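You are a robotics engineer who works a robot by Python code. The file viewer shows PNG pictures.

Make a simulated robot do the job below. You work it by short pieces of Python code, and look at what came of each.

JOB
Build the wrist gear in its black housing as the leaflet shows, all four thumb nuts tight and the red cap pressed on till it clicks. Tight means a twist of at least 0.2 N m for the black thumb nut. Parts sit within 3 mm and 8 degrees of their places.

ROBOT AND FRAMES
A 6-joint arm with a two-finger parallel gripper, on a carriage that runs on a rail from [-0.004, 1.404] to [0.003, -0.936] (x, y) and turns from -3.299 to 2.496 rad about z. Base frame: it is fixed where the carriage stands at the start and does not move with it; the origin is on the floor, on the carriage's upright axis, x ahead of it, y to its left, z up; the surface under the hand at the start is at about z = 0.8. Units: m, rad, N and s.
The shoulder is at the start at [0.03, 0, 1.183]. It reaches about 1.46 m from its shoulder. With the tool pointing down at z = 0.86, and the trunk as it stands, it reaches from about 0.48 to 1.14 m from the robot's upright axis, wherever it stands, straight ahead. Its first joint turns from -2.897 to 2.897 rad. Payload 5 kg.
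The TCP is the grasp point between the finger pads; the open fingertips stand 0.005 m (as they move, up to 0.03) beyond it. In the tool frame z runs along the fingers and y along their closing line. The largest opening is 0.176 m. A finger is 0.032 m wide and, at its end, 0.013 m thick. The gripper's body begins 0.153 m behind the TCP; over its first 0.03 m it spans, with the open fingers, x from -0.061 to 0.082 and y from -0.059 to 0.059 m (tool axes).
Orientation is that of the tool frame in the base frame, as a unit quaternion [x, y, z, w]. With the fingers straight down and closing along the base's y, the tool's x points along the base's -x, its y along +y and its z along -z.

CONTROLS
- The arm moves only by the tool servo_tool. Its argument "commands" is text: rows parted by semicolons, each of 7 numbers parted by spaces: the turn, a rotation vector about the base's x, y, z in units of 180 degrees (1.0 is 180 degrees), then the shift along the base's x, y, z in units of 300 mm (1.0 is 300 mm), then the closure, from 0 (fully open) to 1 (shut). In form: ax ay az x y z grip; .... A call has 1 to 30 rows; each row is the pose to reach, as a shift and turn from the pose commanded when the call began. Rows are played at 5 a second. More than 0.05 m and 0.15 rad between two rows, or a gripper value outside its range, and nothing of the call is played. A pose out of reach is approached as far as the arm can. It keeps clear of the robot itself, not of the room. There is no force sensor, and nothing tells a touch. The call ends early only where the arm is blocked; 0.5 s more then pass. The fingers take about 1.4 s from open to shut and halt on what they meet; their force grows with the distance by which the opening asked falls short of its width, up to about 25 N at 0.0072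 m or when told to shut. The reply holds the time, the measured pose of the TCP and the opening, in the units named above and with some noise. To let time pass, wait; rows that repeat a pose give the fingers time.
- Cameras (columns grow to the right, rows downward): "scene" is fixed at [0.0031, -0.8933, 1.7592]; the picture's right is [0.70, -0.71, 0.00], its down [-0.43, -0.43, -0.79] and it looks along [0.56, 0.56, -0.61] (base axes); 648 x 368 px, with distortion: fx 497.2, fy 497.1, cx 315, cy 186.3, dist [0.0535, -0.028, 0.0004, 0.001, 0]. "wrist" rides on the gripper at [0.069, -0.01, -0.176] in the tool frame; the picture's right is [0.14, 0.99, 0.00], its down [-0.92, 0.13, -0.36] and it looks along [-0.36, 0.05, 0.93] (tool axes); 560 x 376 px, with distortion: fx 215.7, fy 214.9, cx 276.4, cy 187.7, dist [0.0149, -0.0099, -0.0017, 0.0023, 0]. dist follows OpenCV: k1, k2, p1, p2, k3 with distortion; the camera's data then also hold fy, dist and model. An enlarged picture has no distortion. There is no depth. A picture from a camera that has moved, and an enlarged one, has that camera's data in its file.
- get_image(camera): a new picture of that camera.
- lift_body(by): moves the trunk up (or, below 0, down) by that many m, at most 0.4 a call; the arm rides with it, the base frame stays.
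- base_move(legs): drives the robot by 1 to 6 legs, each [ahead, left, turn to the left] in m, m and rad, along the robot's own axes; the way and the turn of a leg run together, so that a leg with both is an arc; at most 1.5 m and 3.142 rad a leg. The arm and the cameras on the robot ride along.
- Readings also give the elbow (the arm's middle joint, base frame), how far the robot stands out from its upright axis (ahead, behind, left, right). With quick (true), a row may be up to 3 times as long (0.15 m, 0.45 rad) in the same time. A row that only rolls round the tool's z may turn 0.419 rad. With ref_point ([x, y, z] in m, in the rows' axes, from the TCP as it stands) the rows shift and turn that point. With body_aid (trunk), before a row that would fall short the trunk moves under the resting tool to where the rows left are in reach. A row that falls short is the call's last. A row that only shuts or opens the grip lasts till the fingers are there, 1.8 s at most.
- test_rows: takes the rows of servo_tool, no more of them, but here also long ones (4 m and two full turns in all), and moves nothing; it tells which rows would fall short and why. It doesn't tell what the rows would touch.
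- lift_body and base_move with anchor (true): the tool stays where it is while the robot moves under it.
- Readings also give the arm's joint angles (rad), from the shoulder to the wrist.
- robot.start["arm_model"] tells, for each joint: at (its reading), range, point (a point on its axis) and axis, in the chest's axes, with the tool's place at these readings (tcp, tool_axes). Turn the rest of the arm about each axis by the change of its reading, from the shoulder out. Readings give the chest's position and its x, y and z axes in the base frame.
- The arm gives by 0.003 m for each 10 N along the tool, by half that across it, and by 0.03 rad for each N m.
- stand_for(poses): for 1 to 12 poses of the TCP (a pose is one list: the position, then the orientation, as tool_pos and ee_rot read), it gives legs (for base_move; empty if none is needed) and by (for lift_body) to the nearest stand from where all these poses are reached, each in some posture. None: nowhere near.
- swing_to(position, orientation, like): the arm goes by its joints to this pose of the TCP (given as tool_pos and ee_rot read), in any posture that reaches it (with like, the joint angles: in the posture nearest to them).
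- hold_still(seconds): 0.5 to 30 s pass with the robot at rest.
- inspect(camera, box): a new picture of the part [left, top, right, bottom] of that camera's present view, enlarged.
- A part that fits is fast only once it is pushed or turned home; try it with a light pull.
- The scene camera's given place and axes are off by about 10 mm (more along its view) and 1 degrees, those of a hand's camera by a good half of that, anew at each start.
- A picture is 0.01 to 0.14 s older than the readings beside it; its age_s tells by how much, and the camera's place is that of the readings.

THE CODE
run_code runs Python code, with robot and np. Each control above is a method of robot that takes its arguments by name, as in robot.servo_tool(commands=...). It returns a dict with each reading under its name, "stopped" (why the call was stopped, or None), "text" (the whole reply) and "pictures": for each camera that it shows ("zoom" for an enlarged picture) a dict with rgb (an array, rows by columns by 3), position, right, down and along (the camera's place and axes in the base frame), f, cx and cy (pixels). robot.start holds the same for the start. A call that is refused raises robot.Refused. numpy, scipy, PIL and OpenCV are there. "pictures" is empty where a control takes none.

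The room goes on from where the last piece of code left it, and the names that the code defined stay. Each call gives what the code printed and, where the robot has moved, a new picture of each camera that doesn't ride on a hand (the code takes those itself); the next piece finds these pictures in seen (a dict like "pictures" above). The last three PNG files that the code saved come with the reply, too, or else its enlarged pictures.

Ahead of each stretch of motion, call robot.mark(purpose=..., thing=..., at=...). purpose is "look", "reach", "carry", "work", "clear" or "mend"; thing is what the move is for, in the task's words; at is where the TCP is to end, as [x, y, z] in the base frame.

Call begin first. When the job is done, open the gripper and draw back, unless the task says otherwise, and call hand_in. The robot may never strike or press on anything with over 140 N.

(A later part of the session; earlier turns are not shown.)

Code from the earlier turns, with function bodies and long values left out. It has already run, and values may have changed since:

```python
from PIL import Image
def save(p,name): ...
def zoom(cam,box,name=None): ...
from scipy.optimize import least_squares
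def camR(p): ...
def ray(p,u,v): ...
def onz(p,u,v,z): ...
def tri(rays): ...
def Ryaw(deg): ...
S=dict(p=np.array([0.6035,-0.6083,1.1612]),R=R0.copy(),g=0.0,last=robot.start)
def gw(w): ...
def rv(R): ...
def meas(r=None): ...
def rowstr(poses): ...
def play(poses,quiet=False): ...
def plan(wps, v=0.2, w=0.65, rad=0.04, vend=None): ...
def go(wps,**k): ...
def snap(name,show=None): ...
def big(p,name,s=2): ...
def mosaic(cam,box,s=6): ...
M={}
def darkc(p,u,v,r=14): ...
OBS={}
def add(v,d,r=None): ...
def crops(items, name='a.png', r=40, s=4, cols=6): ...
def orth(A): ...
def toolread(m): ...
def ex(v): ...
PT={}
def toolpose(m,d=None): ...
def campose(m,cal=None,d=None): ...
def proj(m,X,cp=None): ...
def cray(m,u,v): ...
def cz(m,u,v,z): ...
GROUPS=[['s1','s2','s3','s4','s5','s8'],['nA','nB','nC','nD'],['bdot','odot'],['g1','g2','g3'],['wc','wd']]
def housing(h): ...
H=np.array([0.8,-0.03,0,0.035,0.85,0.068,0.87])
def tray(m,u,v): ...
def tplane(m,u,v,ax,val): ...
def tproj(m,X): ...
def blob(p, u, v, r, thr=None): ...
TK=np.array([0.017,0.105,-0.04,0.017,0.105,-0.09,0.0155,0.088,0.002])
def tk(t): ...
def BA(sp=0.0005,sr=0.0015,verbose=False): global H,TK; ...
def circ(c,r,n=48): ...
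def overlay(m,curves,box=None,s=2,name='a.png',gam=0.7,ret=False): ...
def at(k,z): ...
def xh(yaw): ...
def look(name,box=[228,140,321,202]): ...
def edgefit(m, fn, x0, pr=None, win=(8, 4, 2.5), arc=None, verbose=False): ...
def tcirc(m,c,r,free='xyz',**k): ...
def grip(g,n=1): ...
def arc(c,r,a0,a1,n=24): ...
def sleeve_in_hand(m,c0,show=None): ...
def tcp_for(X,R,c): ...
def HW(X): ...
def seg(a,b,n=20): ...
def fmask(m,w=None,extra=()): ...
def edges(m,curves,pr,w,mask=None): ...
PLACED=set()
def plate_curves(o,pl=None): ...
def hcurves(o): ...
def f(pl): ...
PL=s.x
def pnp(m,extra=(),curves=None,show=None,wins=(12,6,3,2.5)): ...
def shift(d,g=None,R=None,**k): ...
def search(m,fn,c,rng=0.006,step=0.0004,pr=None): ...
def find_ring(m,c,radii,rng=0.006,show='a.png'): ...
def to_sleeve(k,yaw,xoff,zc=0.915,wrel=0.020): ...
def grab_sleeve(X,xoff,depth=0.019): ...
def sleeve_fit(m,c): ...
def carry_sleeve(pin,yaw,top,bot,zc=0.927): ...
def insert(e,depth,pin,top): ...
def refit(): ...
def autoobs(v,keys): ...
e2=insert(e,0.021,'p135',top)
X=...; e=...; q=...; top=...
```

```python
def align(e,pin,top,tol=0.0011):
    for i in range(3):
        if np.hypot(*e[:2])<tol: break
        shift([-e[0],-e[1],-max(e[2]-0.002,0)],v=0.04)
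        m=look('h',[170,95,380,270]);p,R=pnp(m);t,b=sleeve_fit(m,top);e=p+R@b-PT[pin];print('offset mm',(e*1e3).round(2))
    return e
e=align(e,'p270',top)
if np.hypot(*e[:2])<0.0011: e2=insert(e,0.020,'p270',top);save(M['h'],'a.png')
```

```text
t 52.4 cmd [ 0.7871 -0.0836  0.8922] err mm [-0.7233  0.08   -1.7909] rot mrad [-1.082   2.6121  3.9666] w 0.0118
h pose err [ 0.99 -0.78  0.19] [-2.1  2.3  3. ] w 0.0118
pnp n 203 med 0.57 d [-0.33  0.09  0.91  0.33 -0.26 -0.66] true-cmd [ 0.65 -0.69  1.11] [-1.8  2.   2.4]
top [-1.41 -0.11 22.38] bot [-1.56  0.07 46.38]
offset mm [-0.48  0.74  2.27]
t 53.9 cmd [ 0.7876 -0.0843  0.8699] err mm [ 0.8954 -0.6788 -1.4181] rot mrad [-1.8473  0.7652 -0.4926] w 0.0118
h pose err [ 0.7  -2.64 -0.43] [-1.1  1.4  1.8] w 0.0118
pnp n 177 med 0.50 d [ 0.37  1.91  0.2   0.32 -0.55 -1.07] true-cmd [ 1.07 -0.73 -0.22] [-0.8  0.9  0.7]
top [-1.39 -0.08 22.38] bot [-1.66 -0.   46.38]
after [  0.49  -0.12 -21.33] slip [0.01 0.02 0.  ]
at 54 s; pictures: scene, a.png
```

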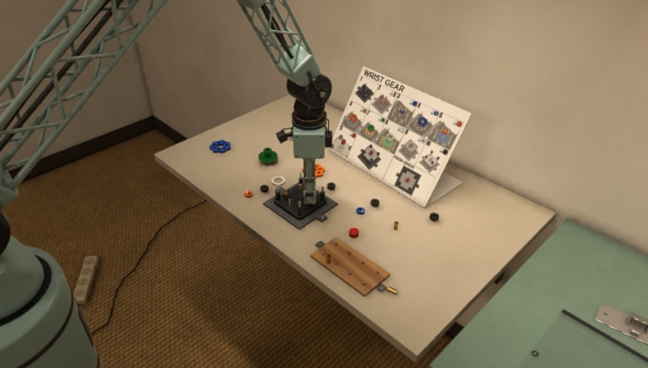

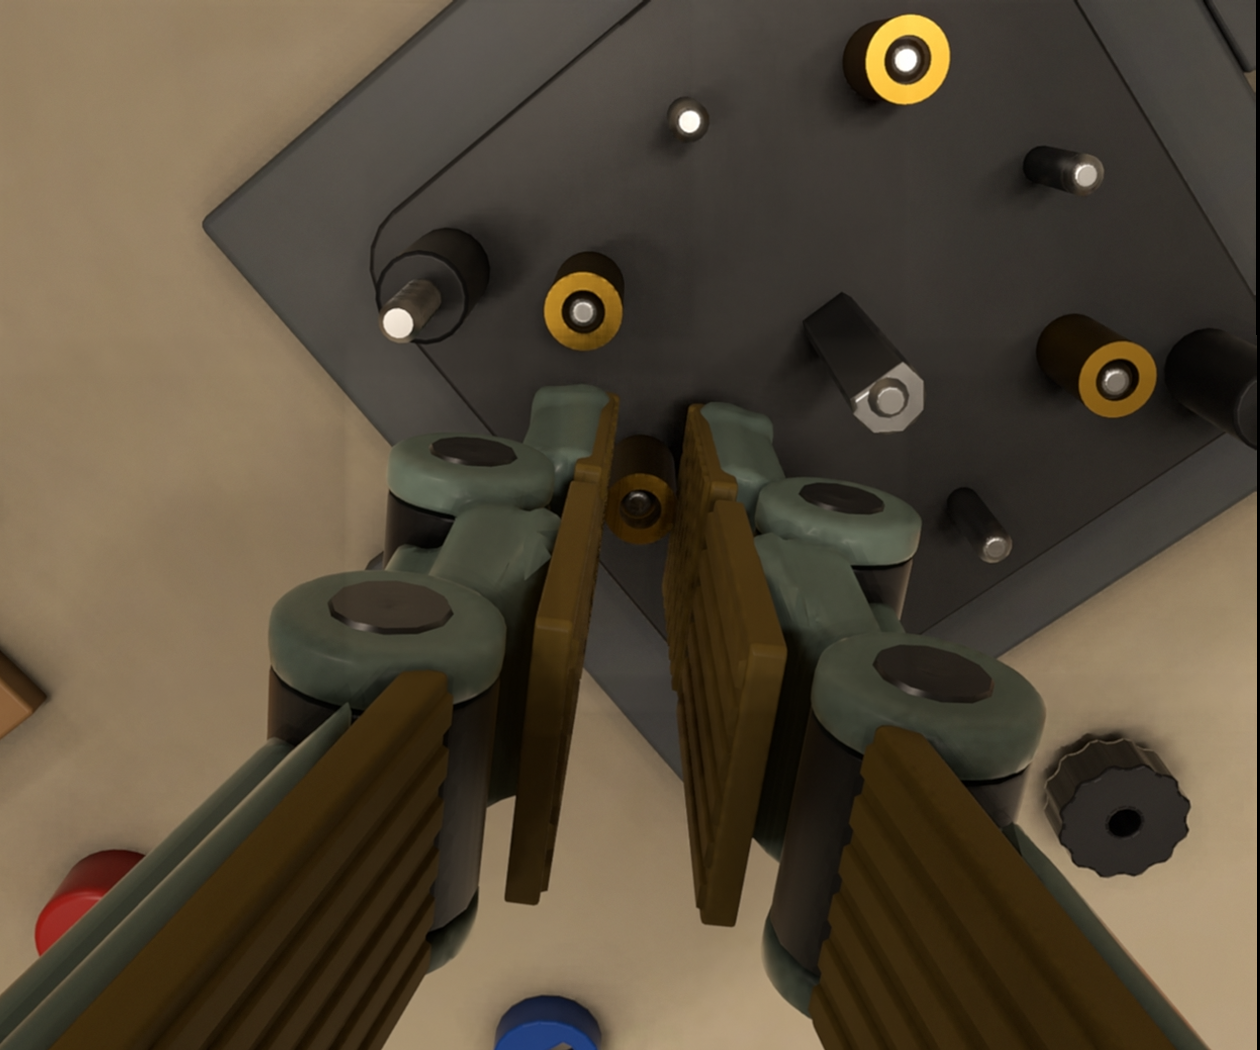

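```python
M['v7']=M['h'];autoobs('v7',['p180','p90','p225','p45','p135','p0','t225','knob']);add('v7',dict(nD=(1125,821)),r=24)
X,q=to_sleeve('s5',-45,0.0,wrel=0.0165);PLACED.add('p270')
def refit():
    global PL
    BA(sp=0.0008);E=[]
    for v in OBS:
        m=M[v]
        if m['cam']=='wrist': o=campose(m)[0];E.append((m,o)+edges(m,plate_curves(o),lambda X:proj(m,X),4,fmask(m)))
    f=lambda pl: np.concatenate([(((np.vstack([proj(m,c) for c in plate_curves(o,pl)])-tg)*n).sum(1))[ok] for m,o,tg,n,ok in E])
    s=least_squares(f,PL,loss='cauchy',f_scale=0.5,x_scale=1e-3);PL=s.x;print('PL',PL,np.median(np.abs(s.fun)))
refit();X,q=find_ring(M['g'],PT['s5'],(0.006,0.0033))
BIAS=np.array([0.0012,0.0,0.0006])
if q>2 and np.linalg.norm(X-PT['s5'])<0.004:
    top,bot=grab_sleeve(X,0.0,0.020)
    top,bot,e=carry_sleeve('p0',-45,top,bot)
```

```text
t 57.5 cmd [ 0.9069 -0.3108  0.8675] err mm [-1.3026 -0.1363 -0.2192] rot mrad [ 0.      0.     -0.4926] w 0.0293
g pose err [ 0.84 -2.63  1.64] [-0.5 -0.2  2.9] w 0.0293
ring [ 0.9091 -0.3108  0.8251] moved mm [ 0.7 -1.   0. ] score 0.91/0.32
v1 rms 0.36 {} [ 0.58 -0.17  0.18  0.26 -0.24  0.18]
sc1 rms 0.39 {} 
v2 rms 0.40 {} [-0.14  0.18 -0.31 -0.7  -0.1  -0.27]
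v3 rms 0.65 {'wd': [-1.8, -0.7]} [-0.42  0.32 -0.36  0.99  1.37  0.19]
v4 rms 0.33 {} [-0.71 -0.91  0.03 -0.06 -0.34 -0.81]
v5 rms 0.25 {} [ 0.06 -1.   -0.14 -0.35 -0.07  0.96]
v6 rms 0.28 {} [ 0.19  0.23  0.72 -0.43  0.09 -0.22]
v7 rms 0.33 {} [ 0.37  1.43 -0.07  0.25 -0.18 -0.34]
w [-4.57  1.09  0.49  3.83  3.94  5.53] +- [0.42 0.24 1.67 0.87 1.02 0.95]
s [10.33  2.61 -2.88 -5.09  1.3  12.26] +- [2.21 2.27 2.74 0.95 1.05 1.17]
H [ 0.7887 -0.0447  0.0051  0.0419  0.8455  0.066   0.8705] [0.46 0.42 1.12 0.11 1.76 0.17 1.74]
TK [ 0.0176  0.1058 -0.0425  0.0175  0.1071 -0.0925  0.0158  0.0885  0.0024]
PL [0.0796 0.8088] 0.2539605984846703
ring [ 0.9088 -0.3105  0.826 ] moved mm [ 1.  -0.6  0. ] score 0.86/0.32
t 58.5 cmd [ 0.908  -0.3079  0.8443] err mm [ 0.8963  0.5004 -0.2319] rot mrad [ 0.      0.     -0.4926] w 0.0264
t 59.3 cmd [ 0.908  -0.3079  0.8443] err mm [ 0.9963  0.5004 -0.6319] rot mrad [ 0.      0.     -0.4926] w 0.0117
g pose err [ 1.3  -0.73 -0.3 ] [-0.5  2.1  2.1] w 0.0117
top [ 0.43 -0.1  18.06] bot [ 0.28 -0.64 42.06]
t 62.6 cmd [ 0.8301 -0.0442  0.8909] err mm [-0.4821  0.3845 -0.8113] rot mrad [ 0.      0.     -0.4926] w 0.0117
h pose err [ 0.2  -1.39 -0.49] [-0.6  2.3  0.1] w 0.0117
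pnp n 231 med 0.48 d [ 0.24  0.36 -0.22  1.08  0.57  1.08] true-cmd [ 0.44 -1.03 -0.71] [0.4 2.9 1.2]
top [ 0.45 -0.03 18.06] bot [ 0.3  -0.54 42.06]
offset mm [-0.82 -0.93  2.69]
at 63 s; pictures: scene, a.png
```

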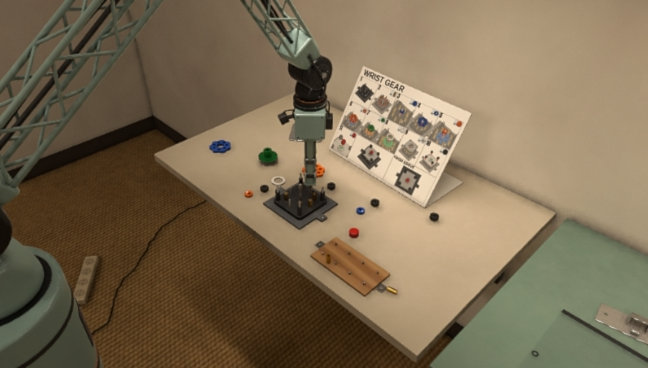

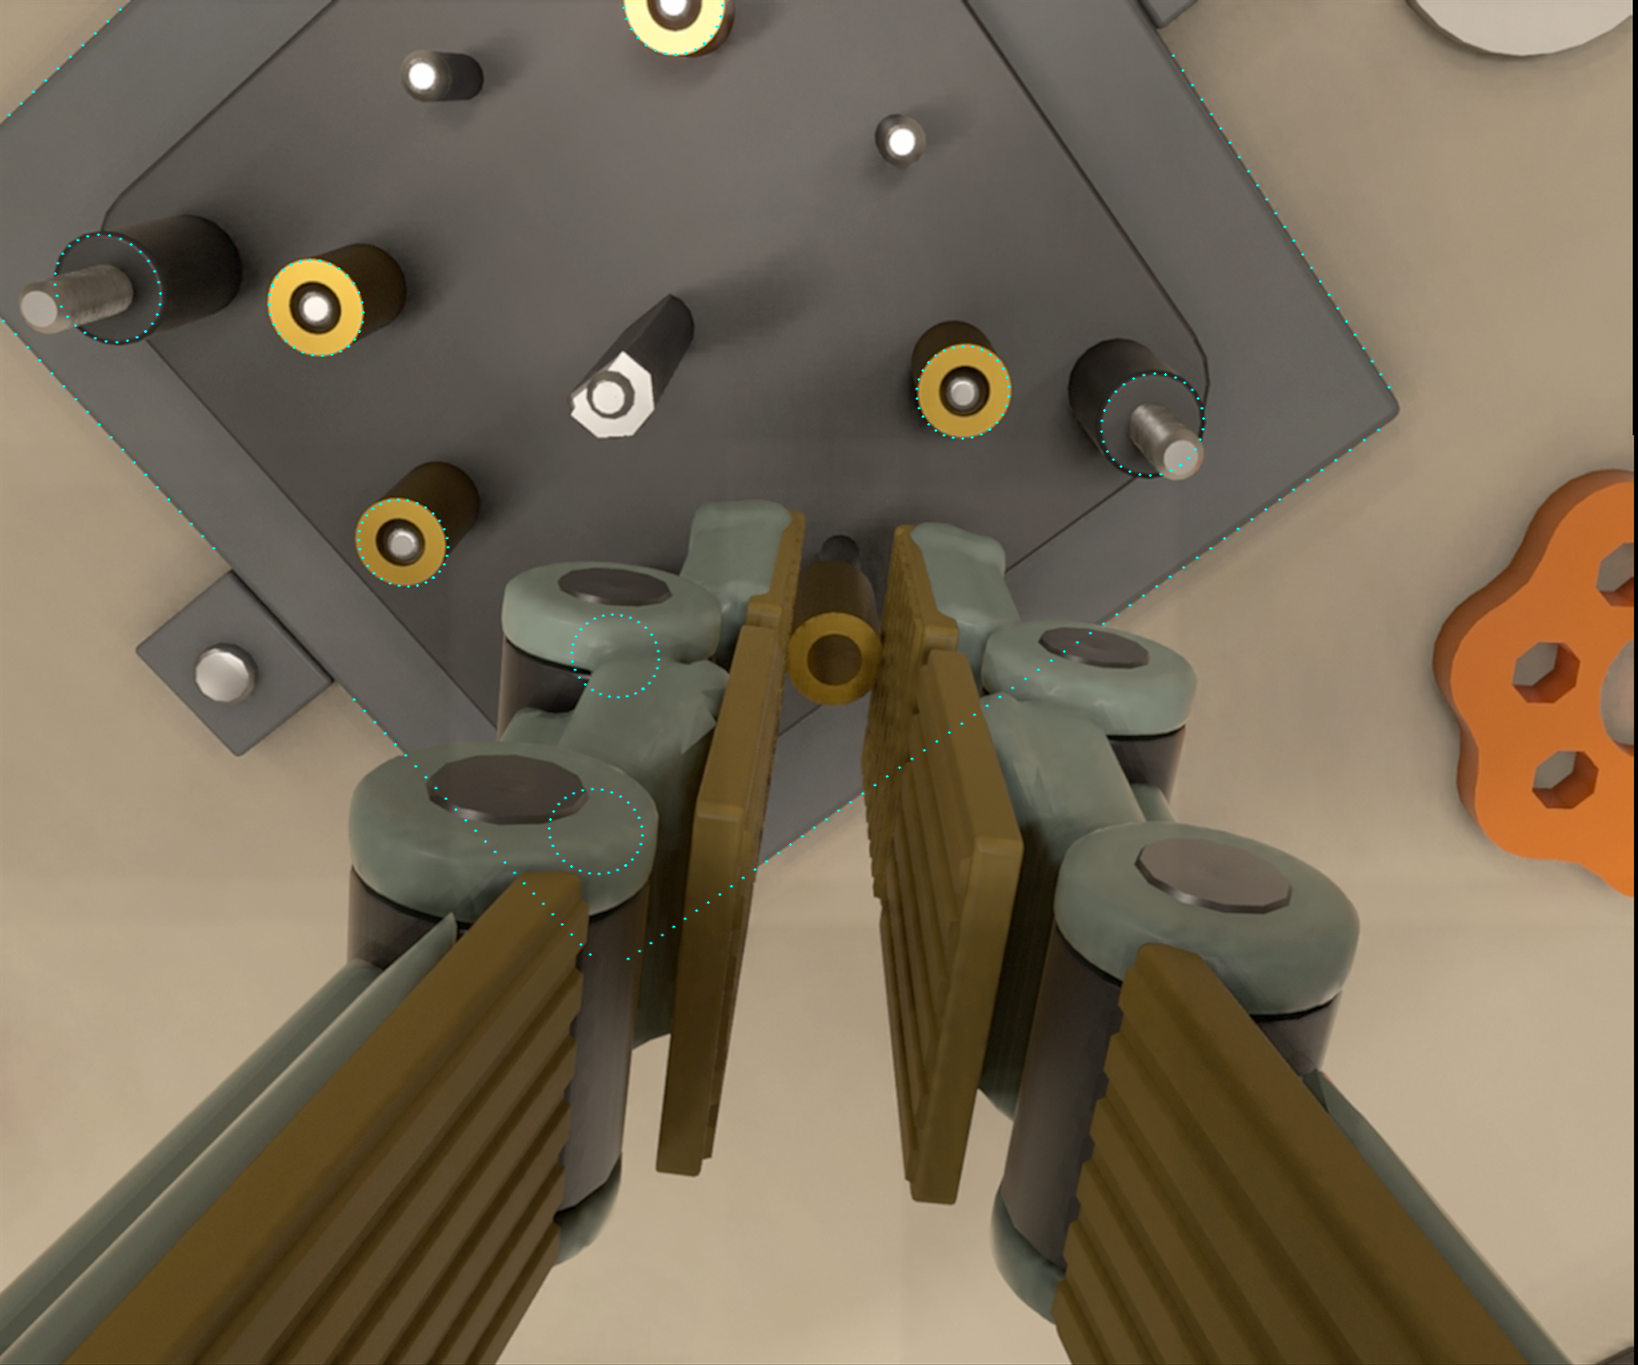

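```python
e2=insert(e,0.019,'p0',top)
if abs(e2[2]+0.019)<0.002:
    X,q=to_sleeve('s6',-45,0.0,wrel=0.0165);PLACED.add('p0')
    M['v8']=mosaic('wrist',[100,130,290,330]);save(M['v8'],'b.png')
    if q>1.8 and np.linalg.norm(X-PT['s6'])<0.004:
        top,bot=grab_sleeve(X,0.0,0.020)
        top,bot,e=carry_sleeve('p180',-45,top,bot)
```

```text
t 64.0 cmd [ 0.8309 -0.0433  0.8692] err mm [-2.0025 -0.141   0.2772] rot mrad [2.6135 1.0826 1.3552] w 0.0115
h pose err [ 0.43 -1.94 -0.03] [-1.9  0.2  2. ] w 0.0115
pnp n 203 med 0.58 d [-0.29  0.55  0.67  1.22  0.32  0.61] true-cmd [ 0.14 -1.38  0.64] [-0.7  0.5  2.6]
top [ 0.46 -0.07 18.06] bot [ 0.26 -0.42 42.06]
after [ -0.1   -0.34 -17.65] slip [ 0.01 -0.04  0.  ]
t 67.8 cmd [ 0.6736 -0.2722  0.876 ] err mm [-0.9326 -0.5002 -2.2166] rot mrad [ 5.5441 -2.2964  1.3552] w 0.03
g pose err [-0.47 -2.21 -1.44] [ 1.  -3.4  6.6] w 0.03
ring [ 0.6743 -0.2724  0.8336] moved mm [-0.5 -0.2  0. ] score 0.77/0.29
t 68.8 cmd [ 0.6747 -0.2702  0.8551] err mm [-0.3289 -0.2643 -2.0579] rot mrad [ 3.6961 -1.531   1.3552] w 0.0254
t 69.6 cmd [ 0.6747 -0.2702  0.8551] err mm [-0.4289 -0.2643 -1.9579] rot mrad [ 3.6961 -1.531   1.3552] w 0.0122
g pose err [ 1.51 -0.35 -0.64] [ 1.2 -2.6  4.7] w 0.0122
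top [-0.47 -0.02 20.8 ] bot [-0.62 -0.4  44.8 ]
t 72.5 cmd [ 0.7454 -0.0442  0.8936] err mm [-3.0443  1.5508  0.3503] rot mrad [ 5.5441 -2.2964  1.3552] w 0.0122
h pose err [ 0.28 -1.23 -0.74] [ 3.1 -2.   4.3] w 0.0122
pnp n 154 med 0.38 d [-1.38  0.24  0.41 -0.06  0.52  0.41] true-cmd [-1.1  -0.99 -0.32] [ 3.  -1.5  4.7]
top [-0.54  0.02 20.8 ] bot [-0.53 -0.35 44.8 ]
offset mm [-2.26 -0.77  3.07]
at 72 s; pictures: scene, b.png, a.png
```

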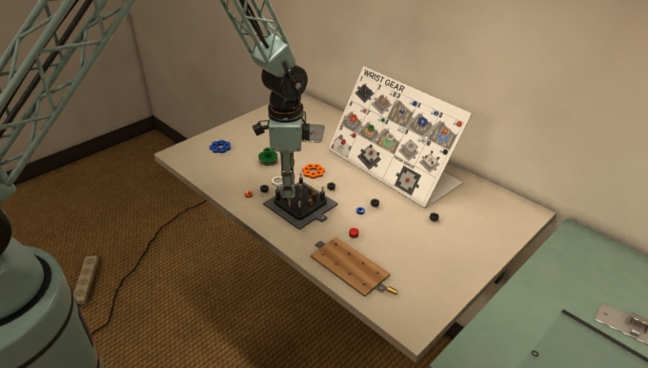

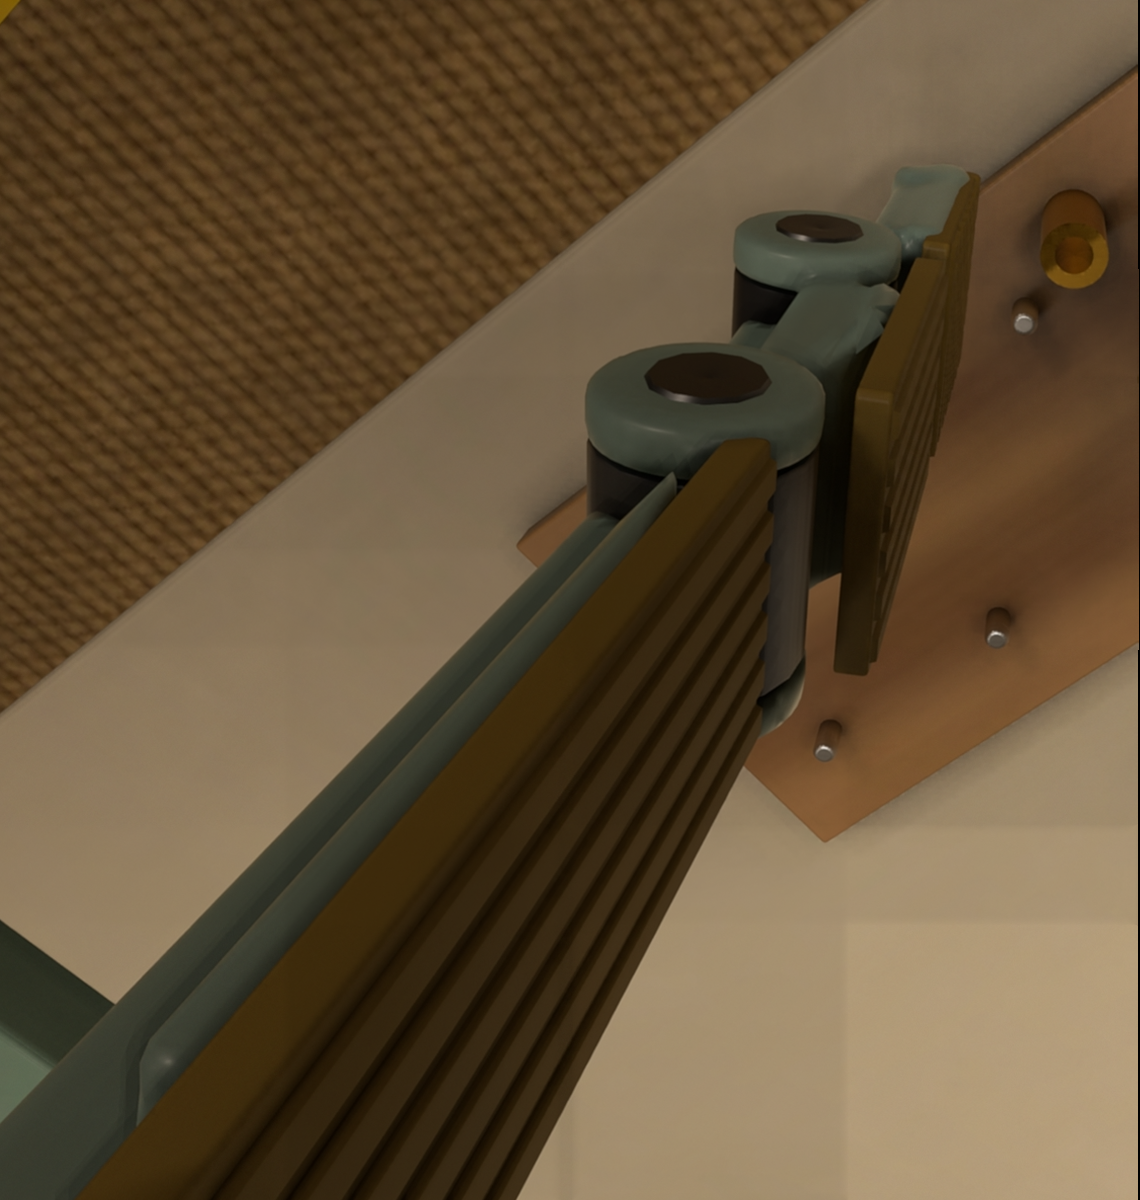

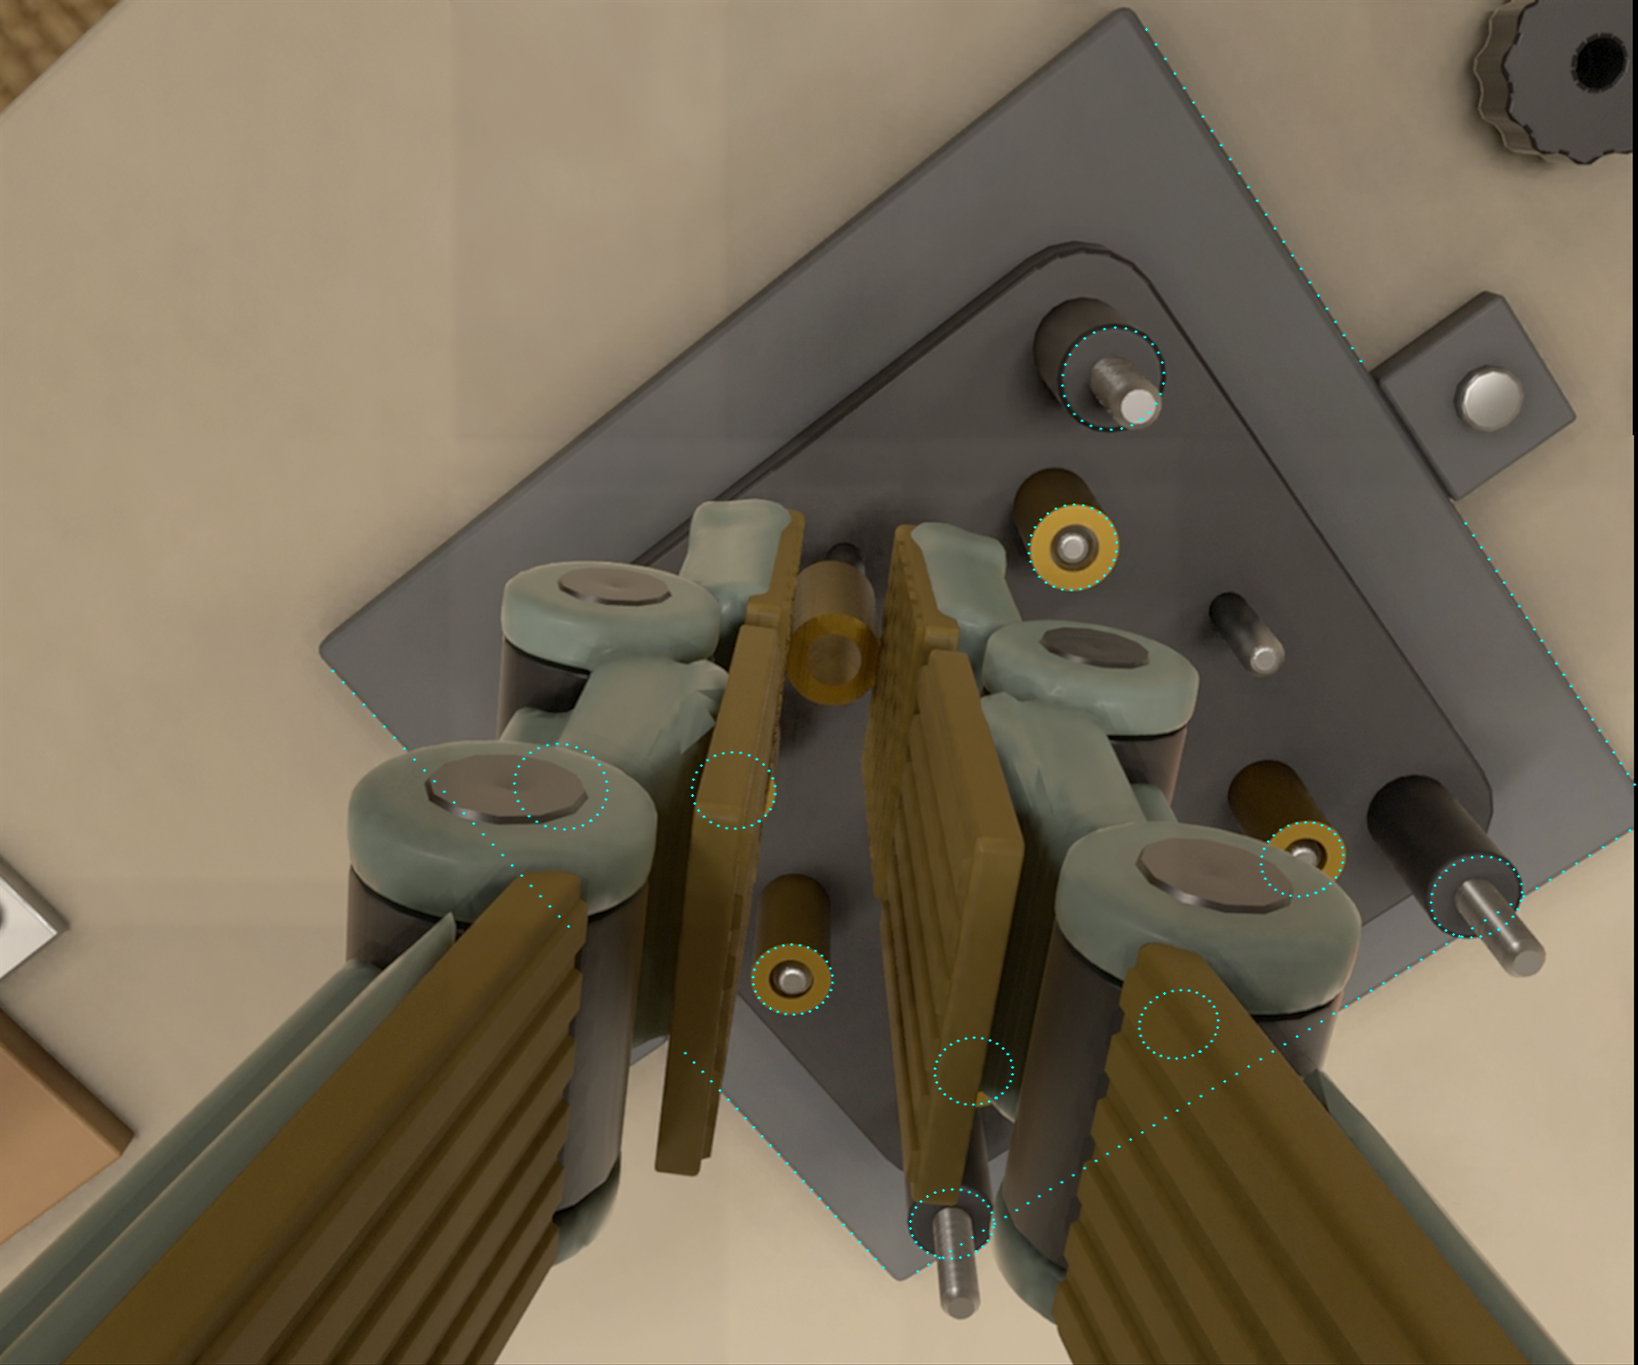

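```python
e=align(e,'p180',top)
if np.hypot(*e[:2])<0.0011: e2=insert(e,0.019,'p180',top)
ZT=H[4]-0.0435;print('table',ZT,PT['s1'][2]-0.024)
def cyl_curves(m,x,z,r=0.006,L=0.024,cp=None):
    c=np.array([x[0],x[1],z]);a=np.array([np.cos(x[2]),np.sin(x[2]),0]);o=(cp or campose(m))[0];v=o-c;v-=a*(v@a);v/=np.linalg.norm(v);n=np.cross(a,v)
    out=[seg(c-a*L/2+s*n*r,c+a*L/2+s*n*r,20) for s in (-1,1)]
    for s in (-1,1):
        vis=(o-c-s*a*L/2)@(s*a)>0;t=np.linspace(0,2*np.pi if vis else np.pi,25)[:,None]
        out.append(c+s*a*L/2+r*(np.cos(t)*n+np.sin(t)*v))
    return out
M['s']=mosaic('scene',[340,260,448,321])
ims=[]
for m,uv in ((M['v1'],[(80,211),(158,223)]),(M['sc1'],[(912,828),(967,852)])):
    A,B=[cz(m,*q,ZT+0.006) for q in uv];x0=np.r_[(A+B)[:2]/2,np.arctan2(*(B-A)[1::-1])]
    x=edgefit(m,lambda x:cyl_curves(m,x,ZT+0.006),x0,win=(4,2),verbose=True);print(x,np.degrees(x[2]))
    u,v=np.mean(uv,0);ims.append(overlay(m,cyl_curves(m,x,ZT+0.006),(u-90,v-60,u+110,v+60),4,ret=True))
Image.fromarray(np.hstack(ims)).save('a.png');save(M['s'],'b.png')
```

```text
t 72.9 cmd [ 0.7477 -0.0434  0.8926] err mm [-1.2016 -0.7179 -0.5748] rot mrad [2.2952 5.5411 3.9666] w 0.0122
h pose err [ 0.39 -0.27 -0.96] [-0.1  2.1  4. ] w 0.0122
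pnp n 149 med 0.22 d [-0.91  0.18  0.1   0.21  0.39  0.74] true-cmd [-0.52 -0.09 -0.86] [0.1 2.4 4.7]
top [-0.52  0.05 20.8 ] bot [-0.55 -0.37 44.8 ]
offset mm [0.4  0.75 1.46]
t 74.4 cmd [ 0.7473 -0.0441  0.8721] err mm [-0.5023  0.7331 -0.3099] rot mrad [5.2242 2.1639 3.9666] w 0.0122
h pose err [-0.19 -0.14  1.33] [4.4 3.6 3.8] w 0.0122
pnp n 128 med 0.24 d [ 0.07 -0.78 -0.2   0.35 -0.04  0.6 ] true-cmd [-0.12 -0.93  1.13] [4.7 3.6 4.4]
top [-0.54 -0.07 20.8 ] bot [-0.35 -0.28 44.8 ]
after [  0.28  -0.42 -17.02] slip [-0.01 -0.08  0.  ]
table 0.80195230478925 0.8019780491982494
fit n 82 / 90 med 0.43 inl 51
[ 0.7203 -0.4444  1.804 ] 103.36122238589203
fit n 82 / 90 med 0.38 inl 70
[ 0.72   -0.4452 -1.3432] -76.95857278153713
at 74 s; pictures: scene, a.png, b.png
```

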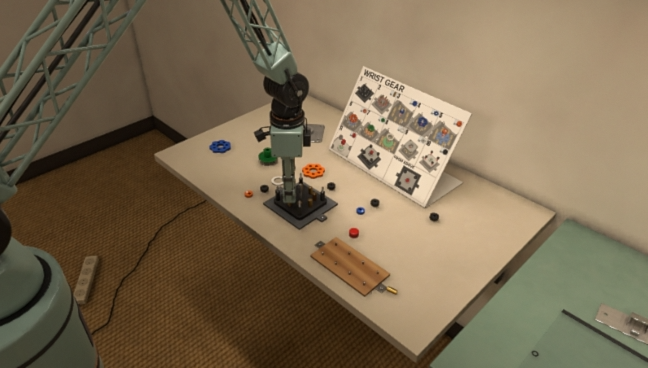

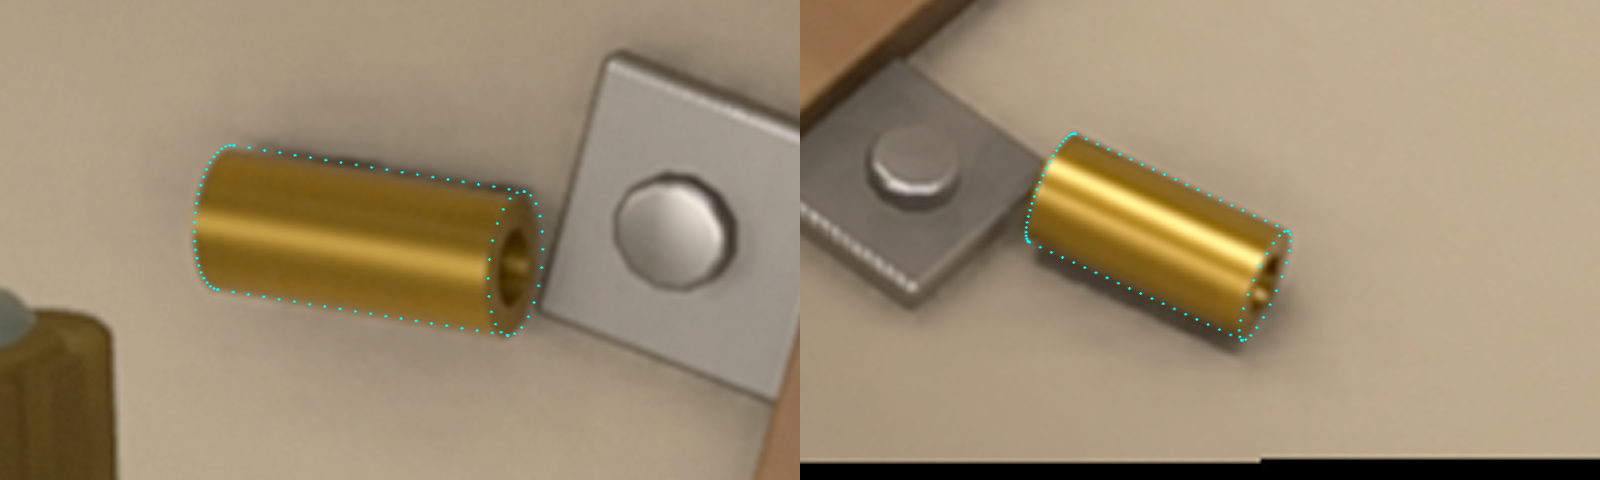

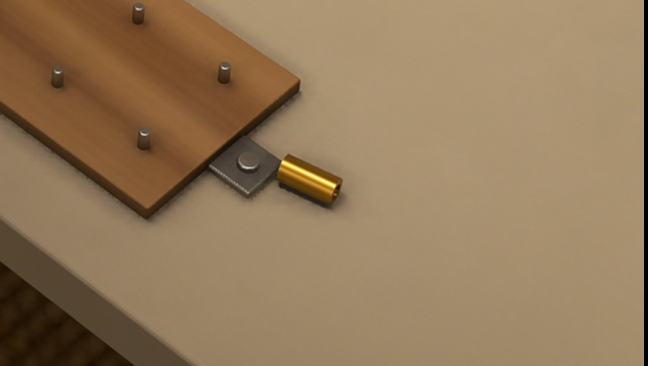

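```python
def frame(x,z): 
    x=np.array(x,float);z=np.array(z,float);x/=np.linalg.norm(x);z/=np.linalg.norm(z);return np.array([x,np.cross(z,x),z]).T
UP=np.array([0,0,1.]);al=np.radians(103.2);a7=np.array([np.cos(al),np.sin(al),0]);c7=np.array([0.7202,-0.4448,ZT+0.006])
Rp=frame(a7+UP,a7-UP);Gt=np.array([-0.0121,0,0.0261])
Tp=c7-0.006*a7-Rp@Gt;Tpre=Tp-0.022*Rp[:,2]+0.006*UP
Y=np.array([0,1.,0]);Rq=frame(Y-UP,-Y-UP)
Tq=PT['p90']+[0,0,0.018]-Rq@Gt
print(Tp,Tq)
print(robot.test_rows(commands=rowstr([(np.r_[S['p'][:2],0.92],S['R'],.8),(Tpre+[0,0,0.05],Rp,.8),(Tp,Rp,.8),(Tp+[0,0,0.08],Rp,.8),(Tq+[0,0,.04],Rq,.8),(Tq-[0,0,.015],Rq,.8)]))['text'])
```

```text
[ 0.7238 -0.4603  0.835 ] [0.7885 0.0243 0.8734]
every row is in reach
at 74 s; pictures: scene
```

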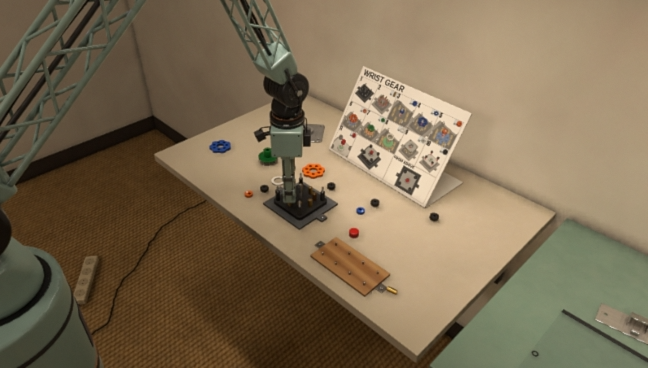

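```python
robot.mark(purpose='clear',thing='brass sleeve',at=[S['p'][0],S['p'][1],0.92])
play([(S['p'],S['R'],gw(0.0165))],quiet=True);PLACED.add('p180')
robot.mark(purpose='reach',thing='lying brass sleeve',at=Tp.tolist())
go([([S['p'][0],S['p'][1],0.925],None,None),(Tpre+[0,0,0.045],Rp,gw(0.03)),(Tpre,None,None)],v=0.22,rad=0.025)
m=look('v9',[190,110,370,290]);save(m,'a.png')
M['sc9']=mosaic('scene',[345,245,453,306]);big(M['sc9'],'b.png')
```

```text
t 78.7 cmd [ 0.7274 -0.4754  0.8565] err mm [-1.283   0.7247  0.2799] rot mrad [ 2.9449  1.2562 -3.0907] w 0.0303
v9 pose err [ 0.76 -0.2  -0.5 ] [ 1.1  0.1 -0.2] w 0.0303
at 79 s; pictures: scene, a.png, b.png
```

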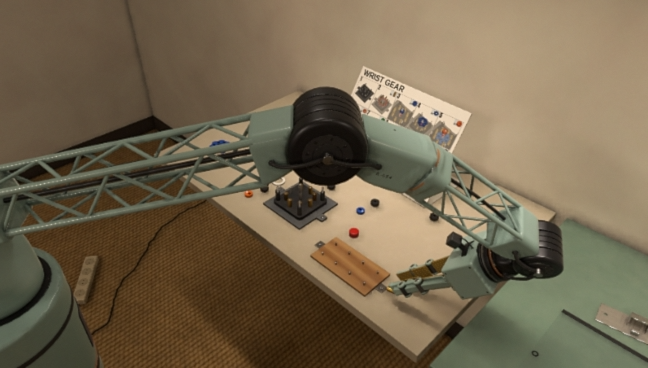

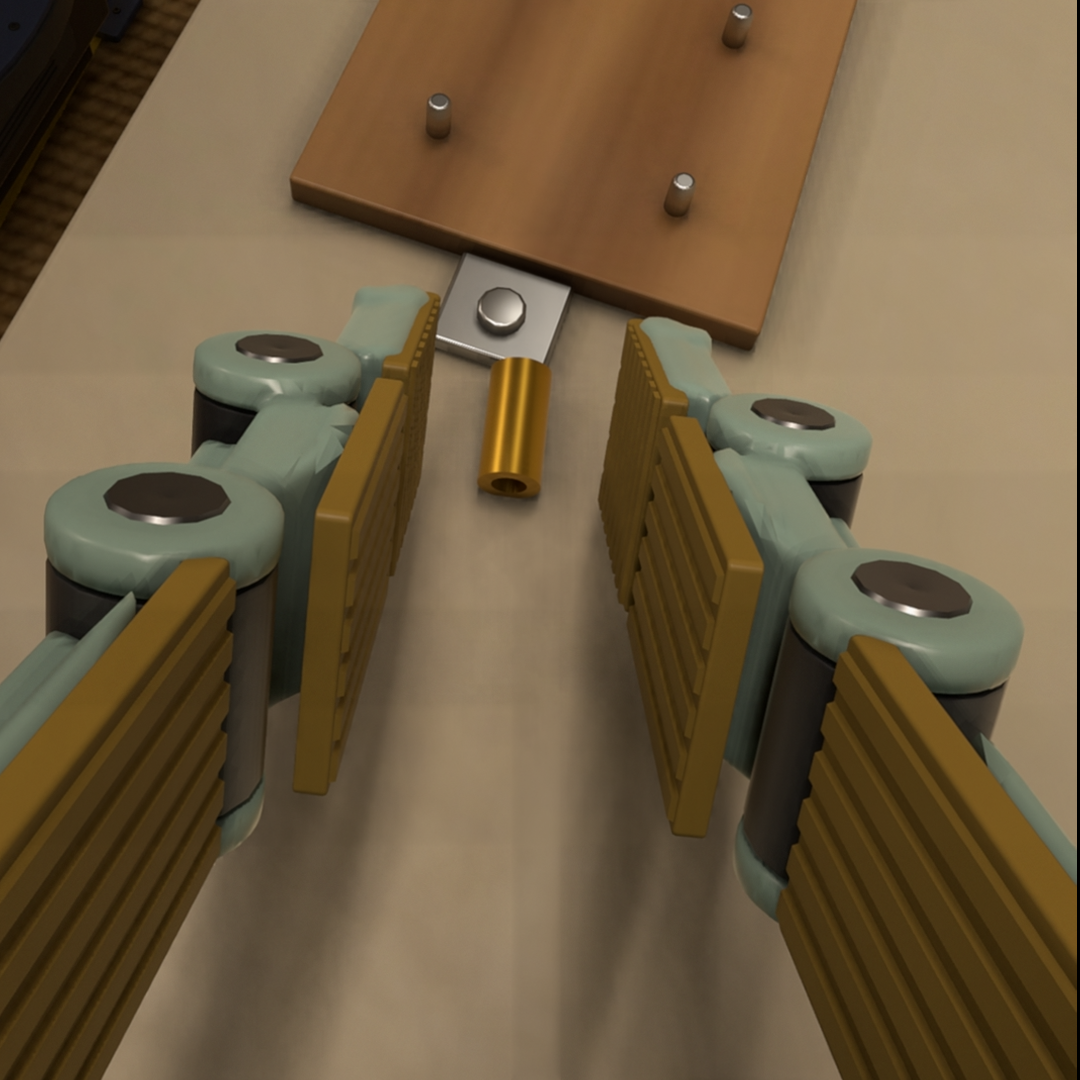

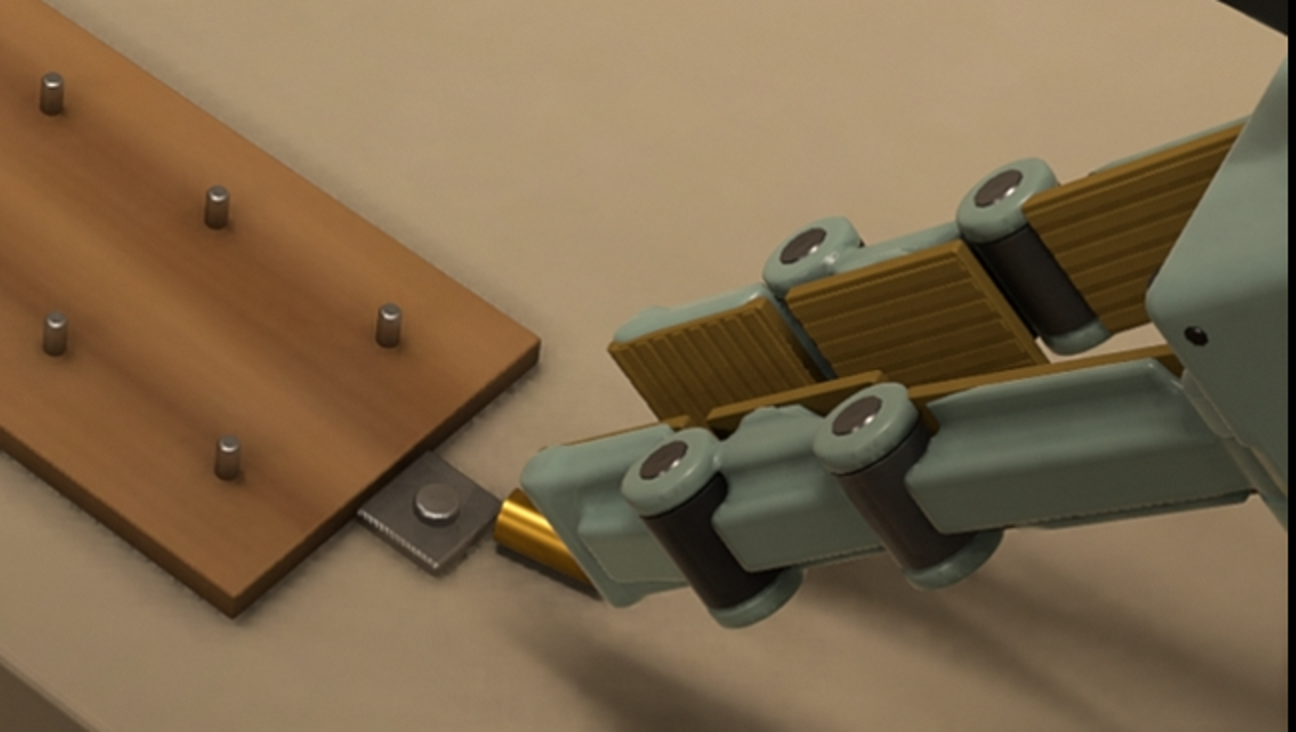

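```python
add('v9',dict(g4=(439,101),g5=(684,181),g6=(741,12),bL=(502,309)))
add('v1',dict(g4=(312,188),g5=(267,332),g6=(403,382),bL=(196,215)))
add('sc1',dict(g4=(774,791),g5=(855,726),g6=(769,667),bL=(878,820)))
crops([(v+k,M[v],*OBS[v][k]) for v in ('v9','v1','sc1') for k in ('g4','g5','g6','bL')]+[('pad',M['sc9'],305,173),('pad',M['v9'],629,322),('pad',M['v9'],599,497),('A',M['sc9'],306,302)],r=30,s=5,cols=4)
```

```text
at 79 s; pictures: a.png
```

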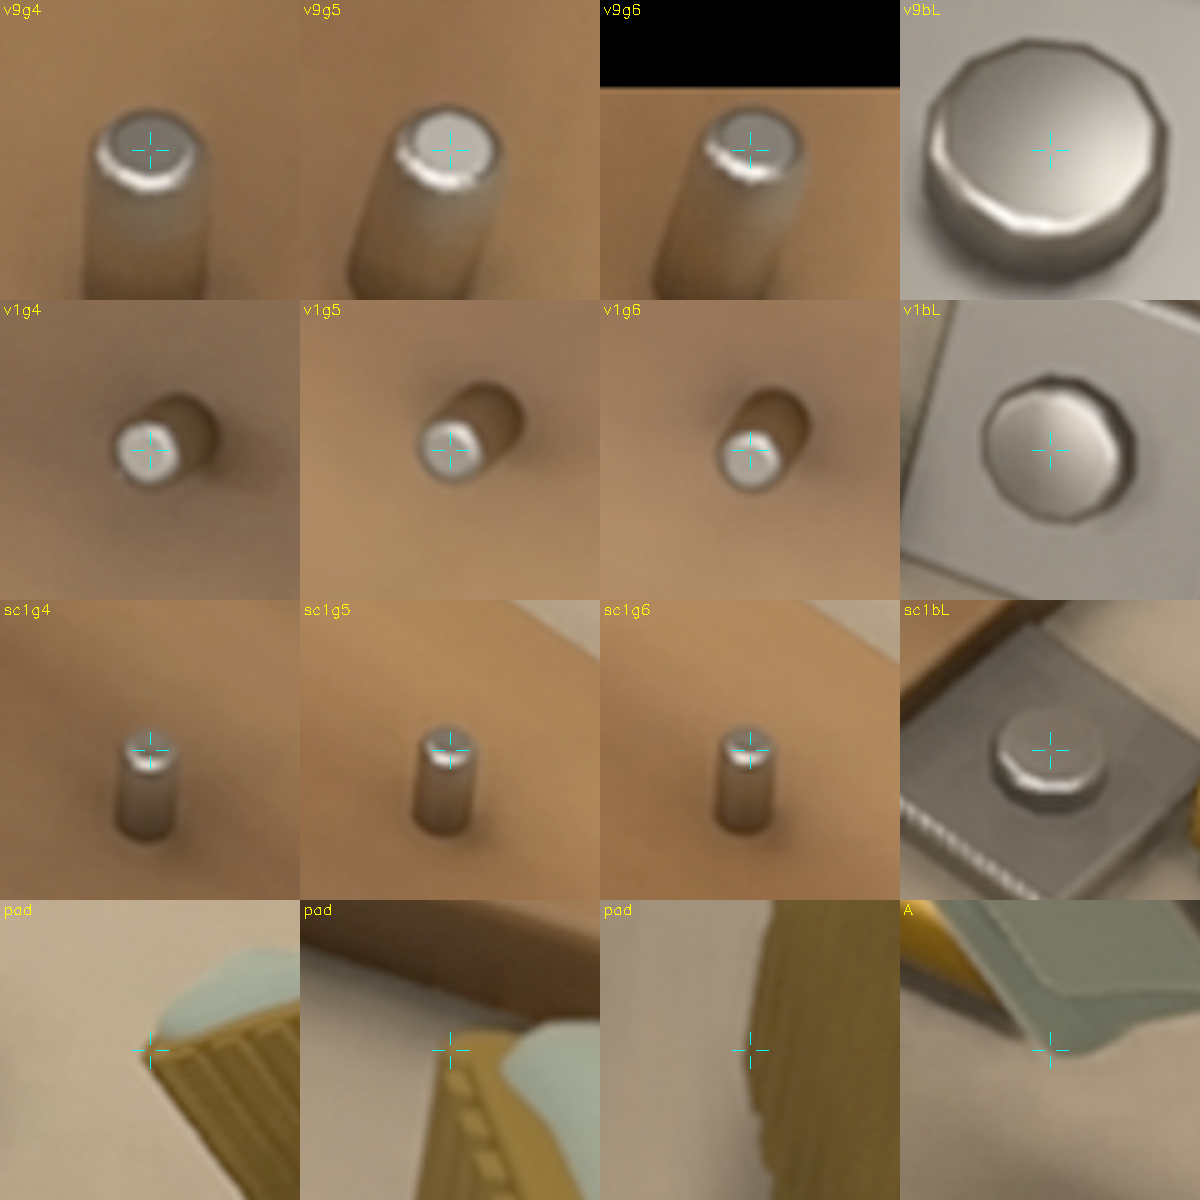

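```python
add('v9',dict(g4=(439,100),g5=(684.3,180),g6=(741.3,10.5),bL=(501.7,305.7)))
add('v1',dict(g4=(311.5,188.6),g5=(266.8,332.3),g6=(403,384),bL=(196.3,216.3)))
add('sc1',dict(g4=(774,790.5),g5=(855,725),g6=(768.5,665.7),bL=(878,819)))
GROUPS[3]+=['g4','g5','g6'];GROUPS.append(['bL','bR'])
refit();ZT=H[4]-0.0435
m=M['v9'];p,R=toolpose(m)
x=edgefit(m,lambda x:cyl_curves(m,x,ZT+0.006),[0.7202,-0.4448,al],win=(8,4,2),verbose=True);print(ZT,x,np.degrees(x[2]));overlay(m,cyl_curves(m,x,ZT+0.006),(420,300,620,540),4)
X,rr=tri([cray(M['sc9'],303.5,174),cray(m,628,319)]);print('pad corner tool',R.T@(X-p),rr)
for uv in [(303.5,174),(265,224),(305,302)]:
    o,d=cray(M['sc9'],*uv);o=R.T@(o-p);d=R.T@d;yy=0.0152 if uv[1]<200 else -0.022;print(o+d*(yy-o[1])/d[1])
for uv in [(279,347),(792,413)]: print(tplane(m,*uv,0,TK[0]))
for uv in [(331.5,230),(401,122.5)]:
    o,d=cray(M['sc9'],*uv);o=R.T@(o-p);d=R.T@d;print(o+d*(TK[0]-o[0])/d[0])
```

```text
v1 rms 0.35 {} [ 0.57 -0.4   0.08  0.45 -0.37  0.24]
sc1 rms 0.42 {} 
v2 rms 0.41 {} [-0.16  0.04 -0.38 -0.53 -0.29 -0.13]
v3 rms 0.65 {} [-0.45  0.21 -0.5   0.97  1.28  0.29]
v4 rms 0.33 {} [-0.63 -0.9  -0.02 -0.04 -0.39 -0.81]
v5 rms 0.24 {} [ 0.2  -0.89 -0.23 -0.31 -0.18  0.98]
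v6 rms 0.29 {} [ 0.34  0.39  0.63 -0.44  0.12 -0.2 ]
v7 rms 0.33 {} [ 0.49  1.57 -0.21  0.26 -0.1  -0.3 ]
v9 rms 0.23 {} [-0.4   0.15  0.68  0.54  0.14 -0.04]
w [-4.57  1.02  1.81  3.61  3.95  5.35] +- [0.41 0.23 1.36 0.86 1.   0.92]
s [ 9.49  0.69 -3.84 -4.59  1.07 12.71] +- [1.95 1.98 2.71 0.91 1.03 1.12]
H [ 0.7889 -0.0445  0.0053  0.042   0.8437  0.066   0.8688] [0.42 0.42 1.08 0.09 1.18 0.15 1.19]
TK [ 0.0175  0.106  -0.0409  0.0173  0.1073 -0.0908  0.0158  0.0884  0.0036]
PL [0.0797 0.8071] 0.2515855947217665
fit n 69 / 90 med 0.6 inl 41
0.8002354558273944 [ 0.7213 -0.446   1.8035] 103.33566054304427
pad corner tool [0.0161 0.0151 0.0286] [np.float64(3.63807875855881e-05), np.float64(3.6380787585449515e-05)]
[0.0161 0.0152 0.0287]
[ 0.02   -0.022   0.0248]
[-0.0186 -0.022   0.0336]
[ 0.0175 -0.0333 -0.0156]
[ 0.0175  0.0328 -0.0158]
[ 0.0175 -0.0346 -0.0168]
[ 0.0175  0.0318 -0.0166]
at 79 s; pictures: a.png
```

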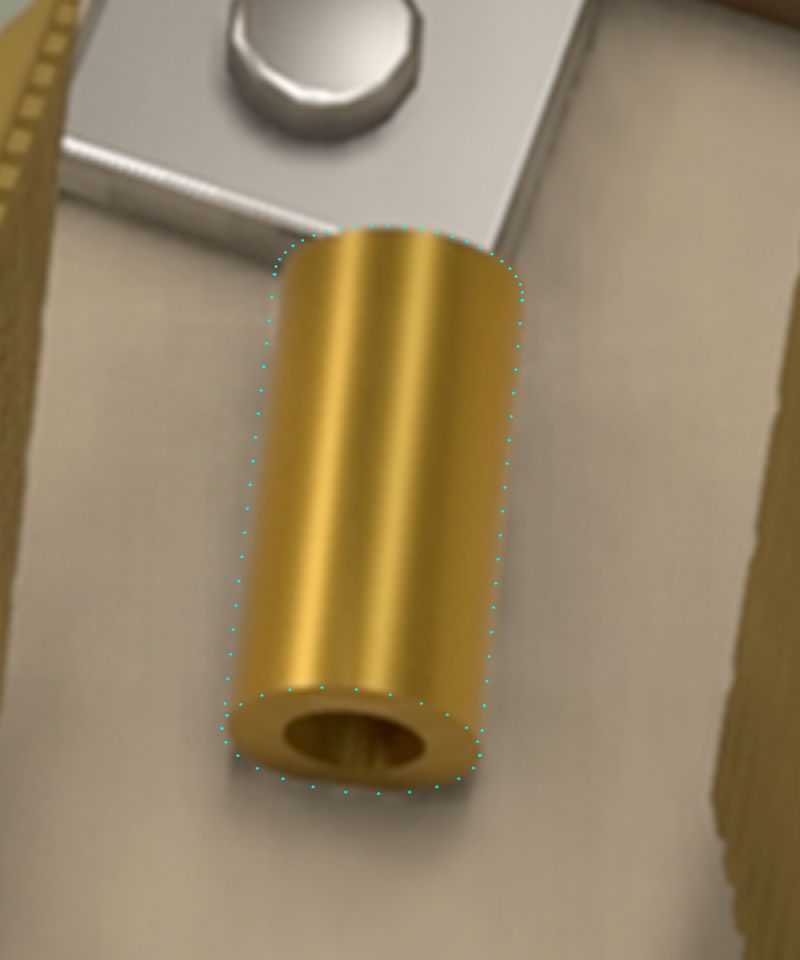

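```python
c7=np.array([x[0],x[1],ZT+0.006]);a7=np.array([np.cos(x[2]),np.sin(x[2]),0]);Gt=np.array([-0.01225,0,0.02575])
T=c7-0.0065*a7-R@Gt;print(T-p)
p0=S['p'].copy();d=T-p
go([(p0+d+[0,0,0.008],None,gw(0.026)),(p0+d,None,None)],v=0.05,rad=0.005)
m=look('g',[190,110,370,290]);
def ptfit(m,obs):
    ks=list(obs);X=np.array([PT[k] for k in ks]);U=np.array([obs[k] for k in ks])
    s=least_squares(lambda d:np.r_[(proj(m,X,campose(m,d=d))-U).ravel()/0.7,d[:3]/0.001,d[3:]/0.0012],np.zeros(6),x_scale=1e-3);m['d']=s.x;print('ptfit',(s.x*1e3).round(2),np.abs(s.fun[:-6]).max().round(2));return toolpose(m)
p,R=toolpose(m);print('corner height',(p+R@[-.016,0,.0295])[2]-ZT)
save(m,'a.png');M['s']=mosaic('scene',[345,255,453,316]);big(M['s'],'b.png')
```

```text
[-0.0028  0.0138 -0.0236]
t 80.3 cmd [ 0.7246 -0.4616  0.8329] err mm [-0.2028  1.1863 -1.7072] rot mrad [ 3.5465  0.7815 -1.6444] w 0.0255
g pose err [ 0.68 -2.62 -1.14] [ 1.8  0.3 -1.1] w 0.0255
corner height -0.0006226233194271957
at 80 s; pictures: scene, a.png, b.png
```

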